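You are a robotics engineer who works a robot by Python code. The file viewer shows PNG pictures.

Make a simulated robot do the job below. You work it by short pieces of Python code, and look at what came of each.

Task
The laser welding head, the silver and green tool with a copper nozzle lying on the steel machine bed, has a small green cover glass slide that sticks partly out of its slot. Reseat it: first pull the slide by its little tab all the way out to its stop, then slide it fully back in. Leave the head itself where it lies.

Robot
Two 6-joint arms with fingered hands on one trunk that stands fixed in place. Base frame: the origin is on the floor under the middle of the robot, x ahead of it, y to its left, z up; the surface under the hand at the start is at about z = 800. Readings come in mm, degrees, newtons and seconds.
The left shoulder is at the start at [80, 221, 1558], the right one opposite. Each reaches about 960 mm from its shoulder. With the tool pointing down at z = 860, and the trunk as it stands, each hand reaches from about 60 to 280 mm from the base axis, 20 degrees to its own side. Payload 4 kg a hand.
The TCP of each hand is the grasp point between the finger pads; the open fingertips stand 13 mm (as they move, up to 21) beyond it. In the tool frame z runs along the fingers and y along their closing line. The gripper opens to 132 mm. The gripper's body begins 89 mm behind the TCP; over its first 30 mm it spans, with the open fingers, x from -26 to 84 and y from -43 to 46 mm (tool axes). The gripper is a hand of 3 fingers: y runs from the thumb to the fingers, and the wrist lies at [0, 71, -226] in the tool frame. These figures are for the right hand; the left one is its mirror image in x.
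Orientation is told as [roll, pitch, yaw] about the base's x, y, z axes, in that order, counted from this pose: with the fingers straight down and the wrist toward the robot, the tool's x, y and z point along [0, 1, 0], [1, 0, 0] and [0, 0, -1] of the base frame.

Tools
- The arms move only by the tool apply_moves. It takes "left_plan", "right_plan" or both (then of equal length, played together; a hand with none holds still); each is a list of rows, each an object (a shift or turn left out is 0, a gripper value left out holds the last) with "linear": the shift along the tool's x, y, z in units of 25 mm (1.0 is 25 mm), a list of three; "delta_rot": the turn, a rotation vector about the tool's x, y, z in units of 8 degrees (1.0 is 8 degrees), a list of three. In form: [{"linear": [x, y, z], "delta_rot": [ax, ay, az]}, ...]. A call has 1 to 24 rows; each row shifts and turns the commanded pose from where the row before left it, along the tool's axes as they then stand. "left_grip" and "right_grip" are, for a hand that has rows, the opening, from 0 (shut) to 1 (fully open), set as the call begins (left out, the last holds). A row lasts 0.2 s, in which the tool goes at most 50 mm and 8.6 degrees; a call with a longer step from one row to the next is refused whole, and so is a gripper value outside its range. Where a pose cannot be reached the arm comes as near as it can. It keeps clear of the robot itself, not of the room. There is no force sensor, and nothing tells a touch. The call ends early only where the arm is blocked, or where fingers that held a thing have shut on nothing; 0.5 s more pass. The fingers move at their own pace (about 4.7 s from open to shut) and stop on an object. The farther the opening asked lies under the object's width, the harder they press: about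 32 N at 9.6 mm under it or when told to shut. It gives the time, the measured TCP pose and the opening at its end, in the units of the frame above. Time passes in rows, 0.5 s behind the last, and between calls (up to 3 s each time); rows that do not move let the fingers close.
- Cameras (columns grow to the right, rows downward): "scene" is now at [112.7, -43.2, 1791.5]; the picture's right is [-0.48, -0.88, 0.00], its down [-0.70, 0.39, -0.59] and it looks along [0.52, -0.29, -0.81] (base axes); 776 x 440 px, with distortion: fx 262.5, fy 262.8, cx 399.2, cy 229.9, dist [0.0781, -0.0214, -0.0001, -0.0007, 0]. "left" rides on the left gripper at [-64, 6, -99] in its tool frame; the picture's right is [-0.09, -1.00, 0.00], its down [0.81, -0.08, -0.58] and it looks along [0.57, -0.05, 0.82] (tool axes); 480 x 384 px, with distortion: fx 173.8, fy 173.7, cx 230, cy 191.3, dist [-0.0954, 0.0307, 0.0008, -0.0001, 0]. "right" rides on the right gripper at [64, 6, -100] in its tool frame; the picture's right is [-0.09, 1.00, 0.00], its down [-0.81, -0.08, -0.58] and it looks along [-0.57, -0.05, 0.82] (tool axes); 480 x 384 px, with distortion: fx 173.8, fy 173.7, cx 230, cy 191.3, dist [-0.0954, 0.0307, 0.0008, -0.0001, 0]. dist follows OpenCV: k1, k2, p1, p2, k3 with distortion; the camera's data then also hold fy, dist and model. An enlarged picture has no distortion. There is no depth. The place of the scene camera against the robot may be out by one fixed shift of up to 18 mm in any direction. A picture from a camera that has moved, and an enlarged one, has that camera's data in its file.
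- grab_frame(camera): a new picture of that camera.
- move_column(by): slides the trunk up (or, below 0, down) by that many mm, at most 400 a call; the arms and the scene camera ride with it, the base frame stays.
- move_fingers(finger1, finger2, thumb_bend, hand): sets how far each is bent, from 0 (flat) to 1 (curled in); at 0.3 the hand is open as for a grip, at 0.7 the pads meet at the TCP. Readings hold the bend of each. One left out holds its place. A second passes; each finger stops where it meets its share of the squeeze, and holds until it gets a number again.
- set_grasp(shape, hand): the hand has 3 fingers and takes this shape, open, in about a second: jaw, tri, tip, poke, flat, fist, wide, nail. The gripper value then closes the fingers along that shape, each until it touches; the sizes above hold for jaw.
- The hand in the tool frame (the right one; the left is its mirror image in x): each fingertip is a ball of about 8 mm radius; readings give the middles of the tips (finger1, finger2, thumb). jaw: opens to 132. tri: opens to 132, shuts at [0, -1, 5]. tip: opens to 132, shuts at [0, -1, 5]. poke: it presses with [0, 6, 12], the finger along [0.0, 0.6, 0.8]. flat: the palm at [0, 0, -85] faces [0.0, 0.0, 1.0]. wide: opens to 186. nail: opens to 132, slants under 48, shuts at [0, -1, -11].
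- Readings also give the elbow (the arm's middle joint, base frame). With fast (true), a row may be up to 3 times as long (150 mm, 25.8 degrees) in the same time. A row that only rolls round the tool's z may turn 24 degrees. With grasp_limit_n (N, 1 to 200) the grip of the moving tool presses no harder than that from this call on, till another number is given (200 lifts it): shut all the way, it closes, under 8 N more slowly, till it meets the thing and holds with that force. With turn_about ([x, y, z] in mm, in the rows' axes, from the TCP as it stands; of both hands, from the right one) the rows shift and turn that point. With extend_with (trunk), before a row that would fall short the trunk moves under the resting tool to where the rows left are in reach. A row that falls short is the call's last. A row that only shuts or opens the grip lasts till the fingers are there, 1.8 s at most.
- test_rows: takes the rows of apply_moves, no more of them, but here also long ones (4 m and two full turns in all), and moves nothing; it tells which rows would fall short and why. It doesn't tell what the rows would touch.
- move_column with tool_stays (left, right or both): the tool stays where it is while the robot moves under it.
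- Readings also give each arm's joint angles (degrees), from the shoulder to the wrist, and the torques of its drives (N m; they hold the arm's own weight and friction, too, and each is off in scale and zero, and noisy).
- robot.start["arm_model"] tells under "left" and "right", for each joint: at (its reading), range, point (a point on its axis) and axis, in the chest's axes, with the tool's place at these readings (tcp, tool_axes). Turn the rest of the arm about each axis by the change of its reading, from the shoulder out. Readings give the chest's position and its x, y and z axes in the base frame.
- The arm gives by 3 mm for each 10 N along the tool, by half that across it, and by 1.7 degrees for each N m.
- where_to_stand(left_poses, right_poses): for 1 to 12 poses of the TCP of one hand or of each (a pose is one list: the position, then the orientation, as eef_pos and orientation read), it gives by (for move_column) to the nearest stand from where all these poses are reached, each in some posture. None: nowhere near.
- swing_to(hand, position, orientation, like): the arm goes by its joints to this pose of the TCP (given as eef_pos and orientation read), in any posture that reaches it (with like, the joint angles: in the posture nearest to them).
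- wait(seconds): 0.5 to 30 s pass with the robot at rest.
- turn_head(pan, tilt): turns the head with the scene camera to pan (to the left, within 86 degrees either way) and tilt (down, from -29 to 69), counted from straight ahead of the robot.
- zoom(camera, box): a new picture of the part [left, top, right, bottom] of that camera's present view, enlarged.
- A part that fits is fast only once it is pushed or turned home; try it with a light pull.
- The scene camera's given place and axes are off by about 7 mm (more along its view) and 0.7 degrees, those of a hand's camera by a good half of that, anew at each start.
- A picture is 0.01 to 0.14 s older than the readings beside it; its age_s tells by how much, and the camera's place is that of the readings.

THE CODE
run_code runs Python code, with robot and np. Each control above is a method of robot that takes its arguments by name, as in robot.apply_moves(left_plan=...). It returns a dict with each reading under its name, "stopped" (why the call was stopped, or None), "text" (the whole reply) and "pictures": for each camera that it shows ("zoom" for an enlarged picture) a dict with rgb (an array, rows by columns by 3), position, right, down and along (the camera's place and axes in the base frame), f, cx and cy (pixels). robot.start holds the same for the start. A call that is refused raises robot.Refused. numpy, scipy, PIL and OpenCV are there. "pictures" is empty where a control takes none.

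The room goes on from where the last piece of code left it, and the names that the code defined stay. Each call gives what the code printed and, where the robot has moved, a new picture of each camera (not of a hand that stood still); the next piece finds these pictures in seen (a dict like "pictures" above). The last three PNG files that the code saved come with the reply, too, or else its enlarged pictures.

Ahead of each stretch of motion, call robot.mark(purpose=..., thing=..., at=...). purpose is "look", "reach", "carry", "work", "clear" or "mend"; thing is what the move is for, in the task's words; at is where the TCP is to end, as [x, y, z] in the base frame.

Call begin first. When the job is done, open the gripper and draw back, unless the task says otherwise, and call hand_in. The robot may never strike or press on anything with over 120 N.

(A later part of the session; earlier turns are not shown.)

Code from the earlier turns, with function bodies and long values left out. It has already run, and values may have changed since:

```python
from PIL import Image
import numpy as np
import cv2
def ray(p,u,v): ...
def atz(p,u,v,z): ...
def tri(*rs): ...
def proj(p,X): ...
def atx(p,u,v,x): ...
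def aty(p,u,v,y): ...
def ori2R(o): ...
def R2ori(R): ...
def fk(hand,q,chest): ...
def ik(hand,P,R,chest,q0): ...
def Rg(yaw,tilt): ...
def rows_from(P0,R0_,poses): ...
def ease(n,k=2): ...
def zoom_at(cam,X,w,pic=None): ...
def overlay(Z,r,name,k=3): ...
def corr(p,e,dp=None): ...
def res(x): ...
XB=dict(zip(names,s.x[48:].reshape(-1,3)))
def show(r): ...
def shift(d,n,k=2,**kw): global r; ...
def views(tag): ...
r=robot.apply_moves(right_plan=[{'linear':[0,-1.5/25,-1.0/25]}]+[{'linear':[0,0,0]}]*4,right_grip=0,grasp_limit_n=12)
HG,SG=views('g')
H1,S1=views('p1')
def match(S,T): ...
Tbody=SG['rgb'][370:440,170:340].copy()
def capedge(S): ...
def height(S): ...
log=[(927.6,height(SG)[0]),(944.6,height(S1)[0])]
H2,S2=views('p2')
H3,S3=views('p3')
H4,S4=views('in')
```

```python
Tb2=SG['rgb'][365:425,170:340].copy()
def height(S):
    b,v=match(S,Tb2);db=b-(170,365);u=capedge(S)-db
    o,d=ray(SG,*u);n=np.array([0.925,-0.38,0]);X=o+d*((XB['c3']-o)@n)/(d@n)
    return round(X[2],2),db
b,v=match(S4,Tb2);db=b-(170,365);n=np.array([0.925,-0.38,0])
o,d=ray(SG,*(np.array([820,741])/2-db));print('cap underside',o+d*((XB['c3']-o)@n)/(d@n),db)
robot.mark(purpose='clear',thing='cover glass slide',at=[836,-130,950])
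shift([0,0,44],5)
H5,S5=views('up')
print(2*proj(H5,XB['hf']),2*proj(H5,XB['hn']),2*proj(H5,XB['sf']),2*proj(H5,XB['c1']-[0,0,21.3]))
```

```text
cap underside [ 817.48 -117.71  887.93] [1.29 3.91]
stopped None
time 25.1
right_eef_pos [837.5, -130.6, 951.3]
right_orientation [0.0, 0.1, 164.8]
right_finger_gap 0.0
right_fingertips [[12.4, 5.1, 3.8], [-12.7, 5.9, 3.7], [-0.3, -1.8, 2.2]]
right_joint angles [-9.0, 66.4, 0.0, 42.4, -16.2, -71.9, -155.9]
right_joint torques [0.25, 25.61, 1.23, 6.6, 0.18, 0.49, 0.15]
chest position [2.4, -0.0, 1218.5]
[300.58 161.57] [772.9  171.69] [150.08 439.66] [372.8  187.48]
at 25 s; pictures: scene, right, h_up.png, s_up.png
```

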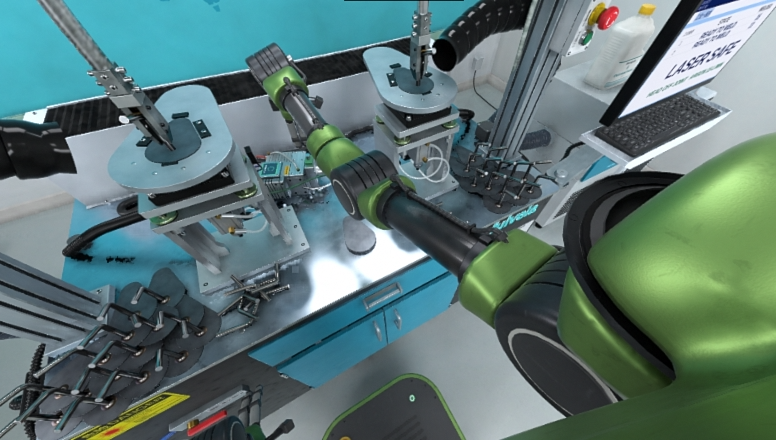

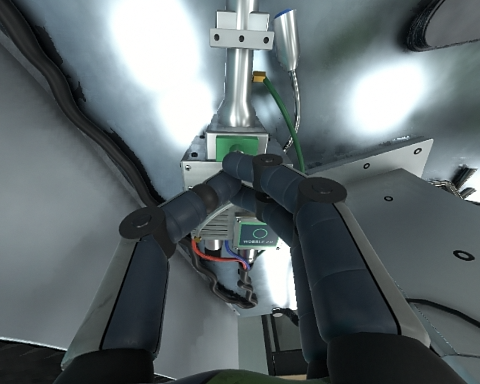

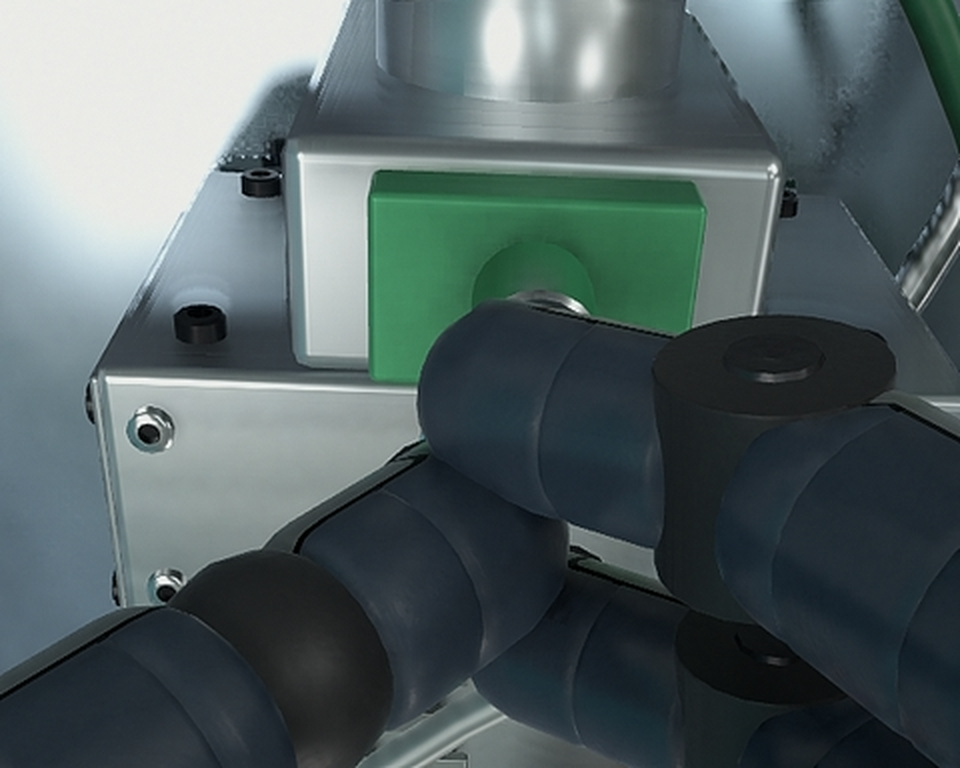

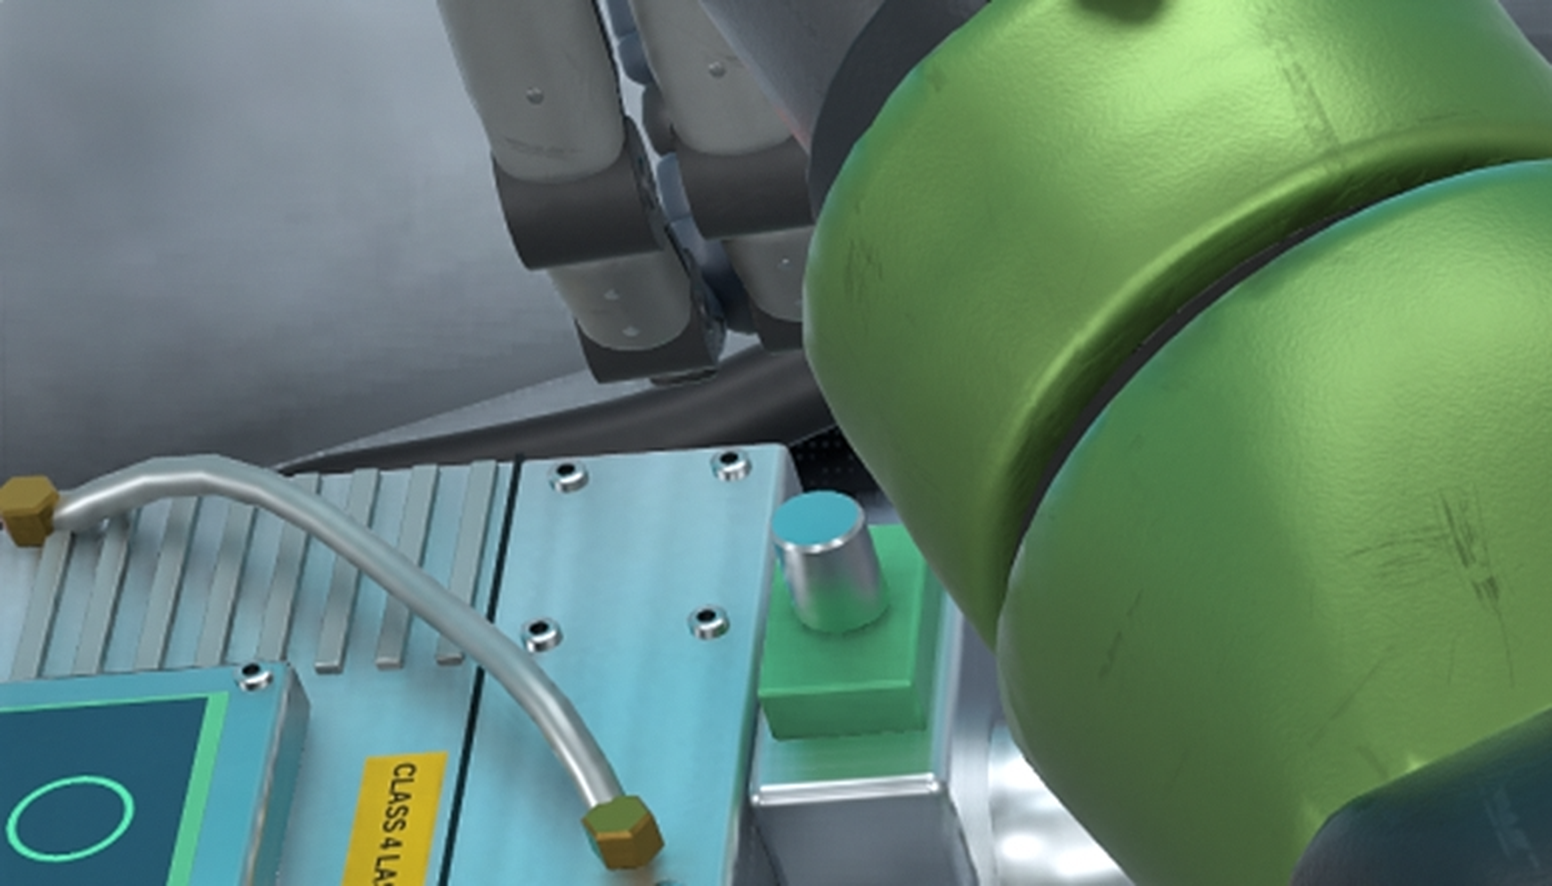

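```python
Pc=np.array(r['right_eef_pos']);Rc=ori2R(r['right_orientation']);T=np.array([690,-165,1000.])
ps=[]
for s in ease(12):
    p=Pc+(T-Pc)*s;p[2]=Pc[2]+(T[2]-Pc[2])*np.sin(s*np.pi/2);ps.append((p,Rc))
rows=rows_from(Pc,Rc,ps)
t=robot.test_rows(right_plan=rows)['text'];print(t)
if t.startswith('every row'):
    robot.mark(purpose='clear',thing='laser welding head',at=list(T))
    r=robot.apply_moves(right_plan=rows,right_grip=1.0);show(r)
    H6,S6=views('end')
    print('head shift px',match(S6,Tb2)[0]-(170,365))
    ZE=zoom_at('right',[833,-129,895],80)
    Image.fromarray(ZE['rgb']).resize((960,768),Image.LANCZOS).save('h_end.png')
```

```text
every row is in reach
right fingertips at the last pose, as now bent (base frame): [[682.0, -175.0, 995.0], [687.0, -152.0, 995.0], [691.0, -165.0, 997.0]]
stopped None
time 28.0
right_eef_pos [690.3, -165.1, 1000.2]
right_orientation [0.0, 0.2, 164.8]
right_finger_gap 131.7
right_fingertips [[11.9, 73.6, 6.5], [-12.1, 74.6, 5.1], [-0.4, -75.2, 4.8]]
right_joint angles [-7.8, 46.2, 0.0, 94.3, -15.0, -102.1, -165.2]
right_joint torques [0.64, 20.75, 1.23, 5.12, 0.16, 0.42, 0.13]
chest position [2.0, -0.1, 1218.5]
head shift px [0.52 1.71]
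at 28 s; pictures: scene, right, s_end.png, h_end.png
```

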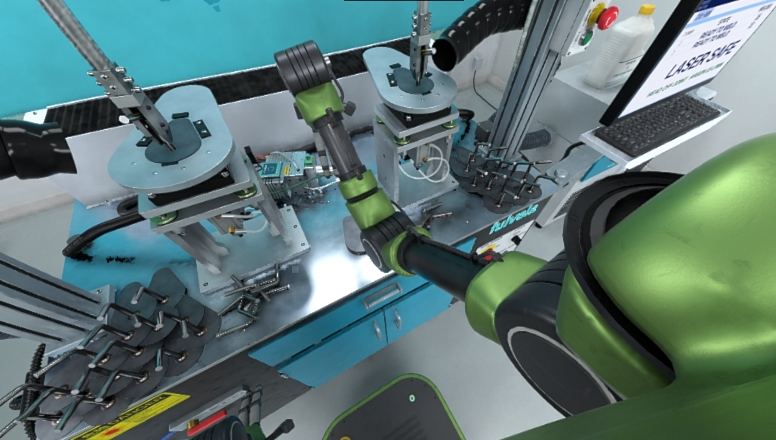

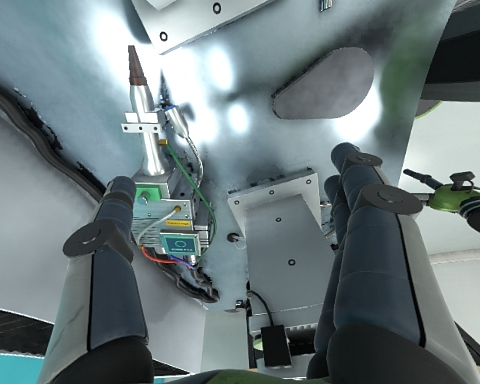

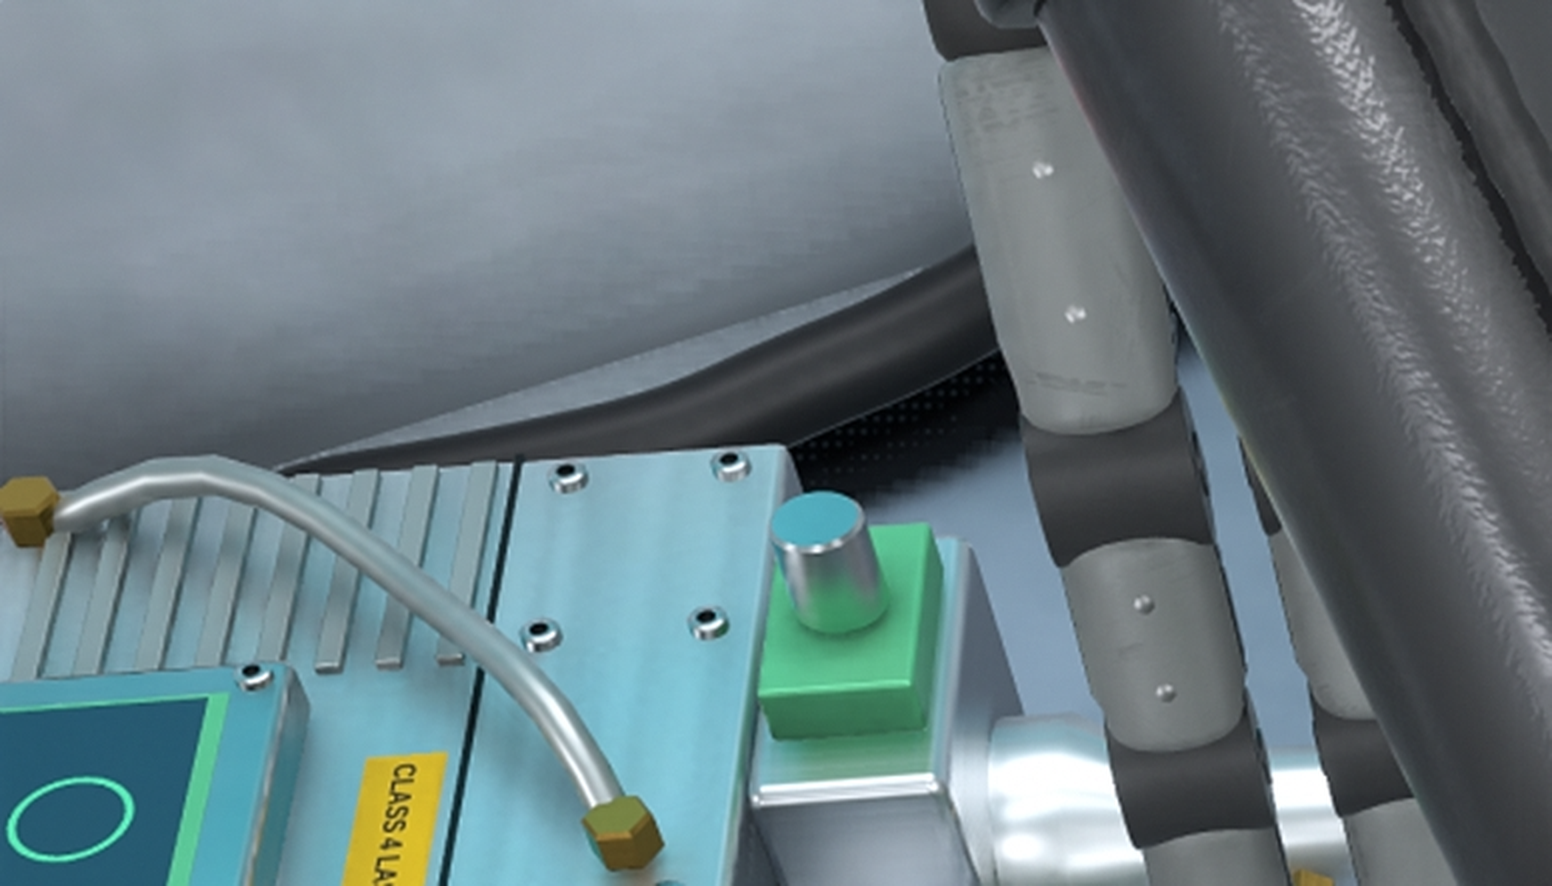

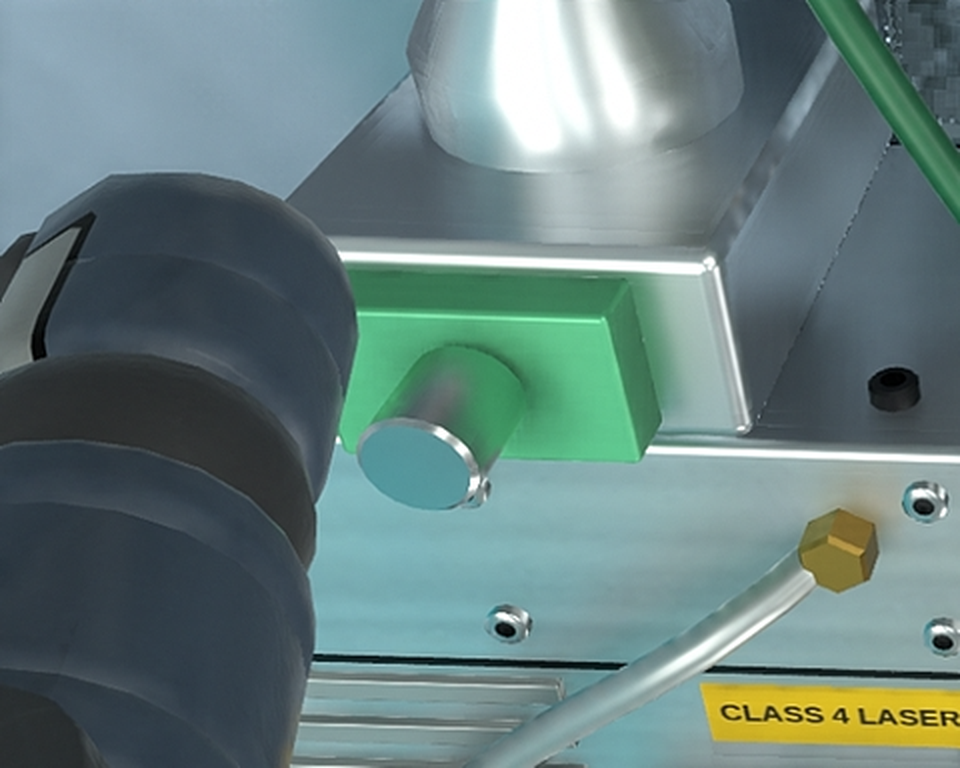

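Request:
hand_in()

```text
Handed in.
```

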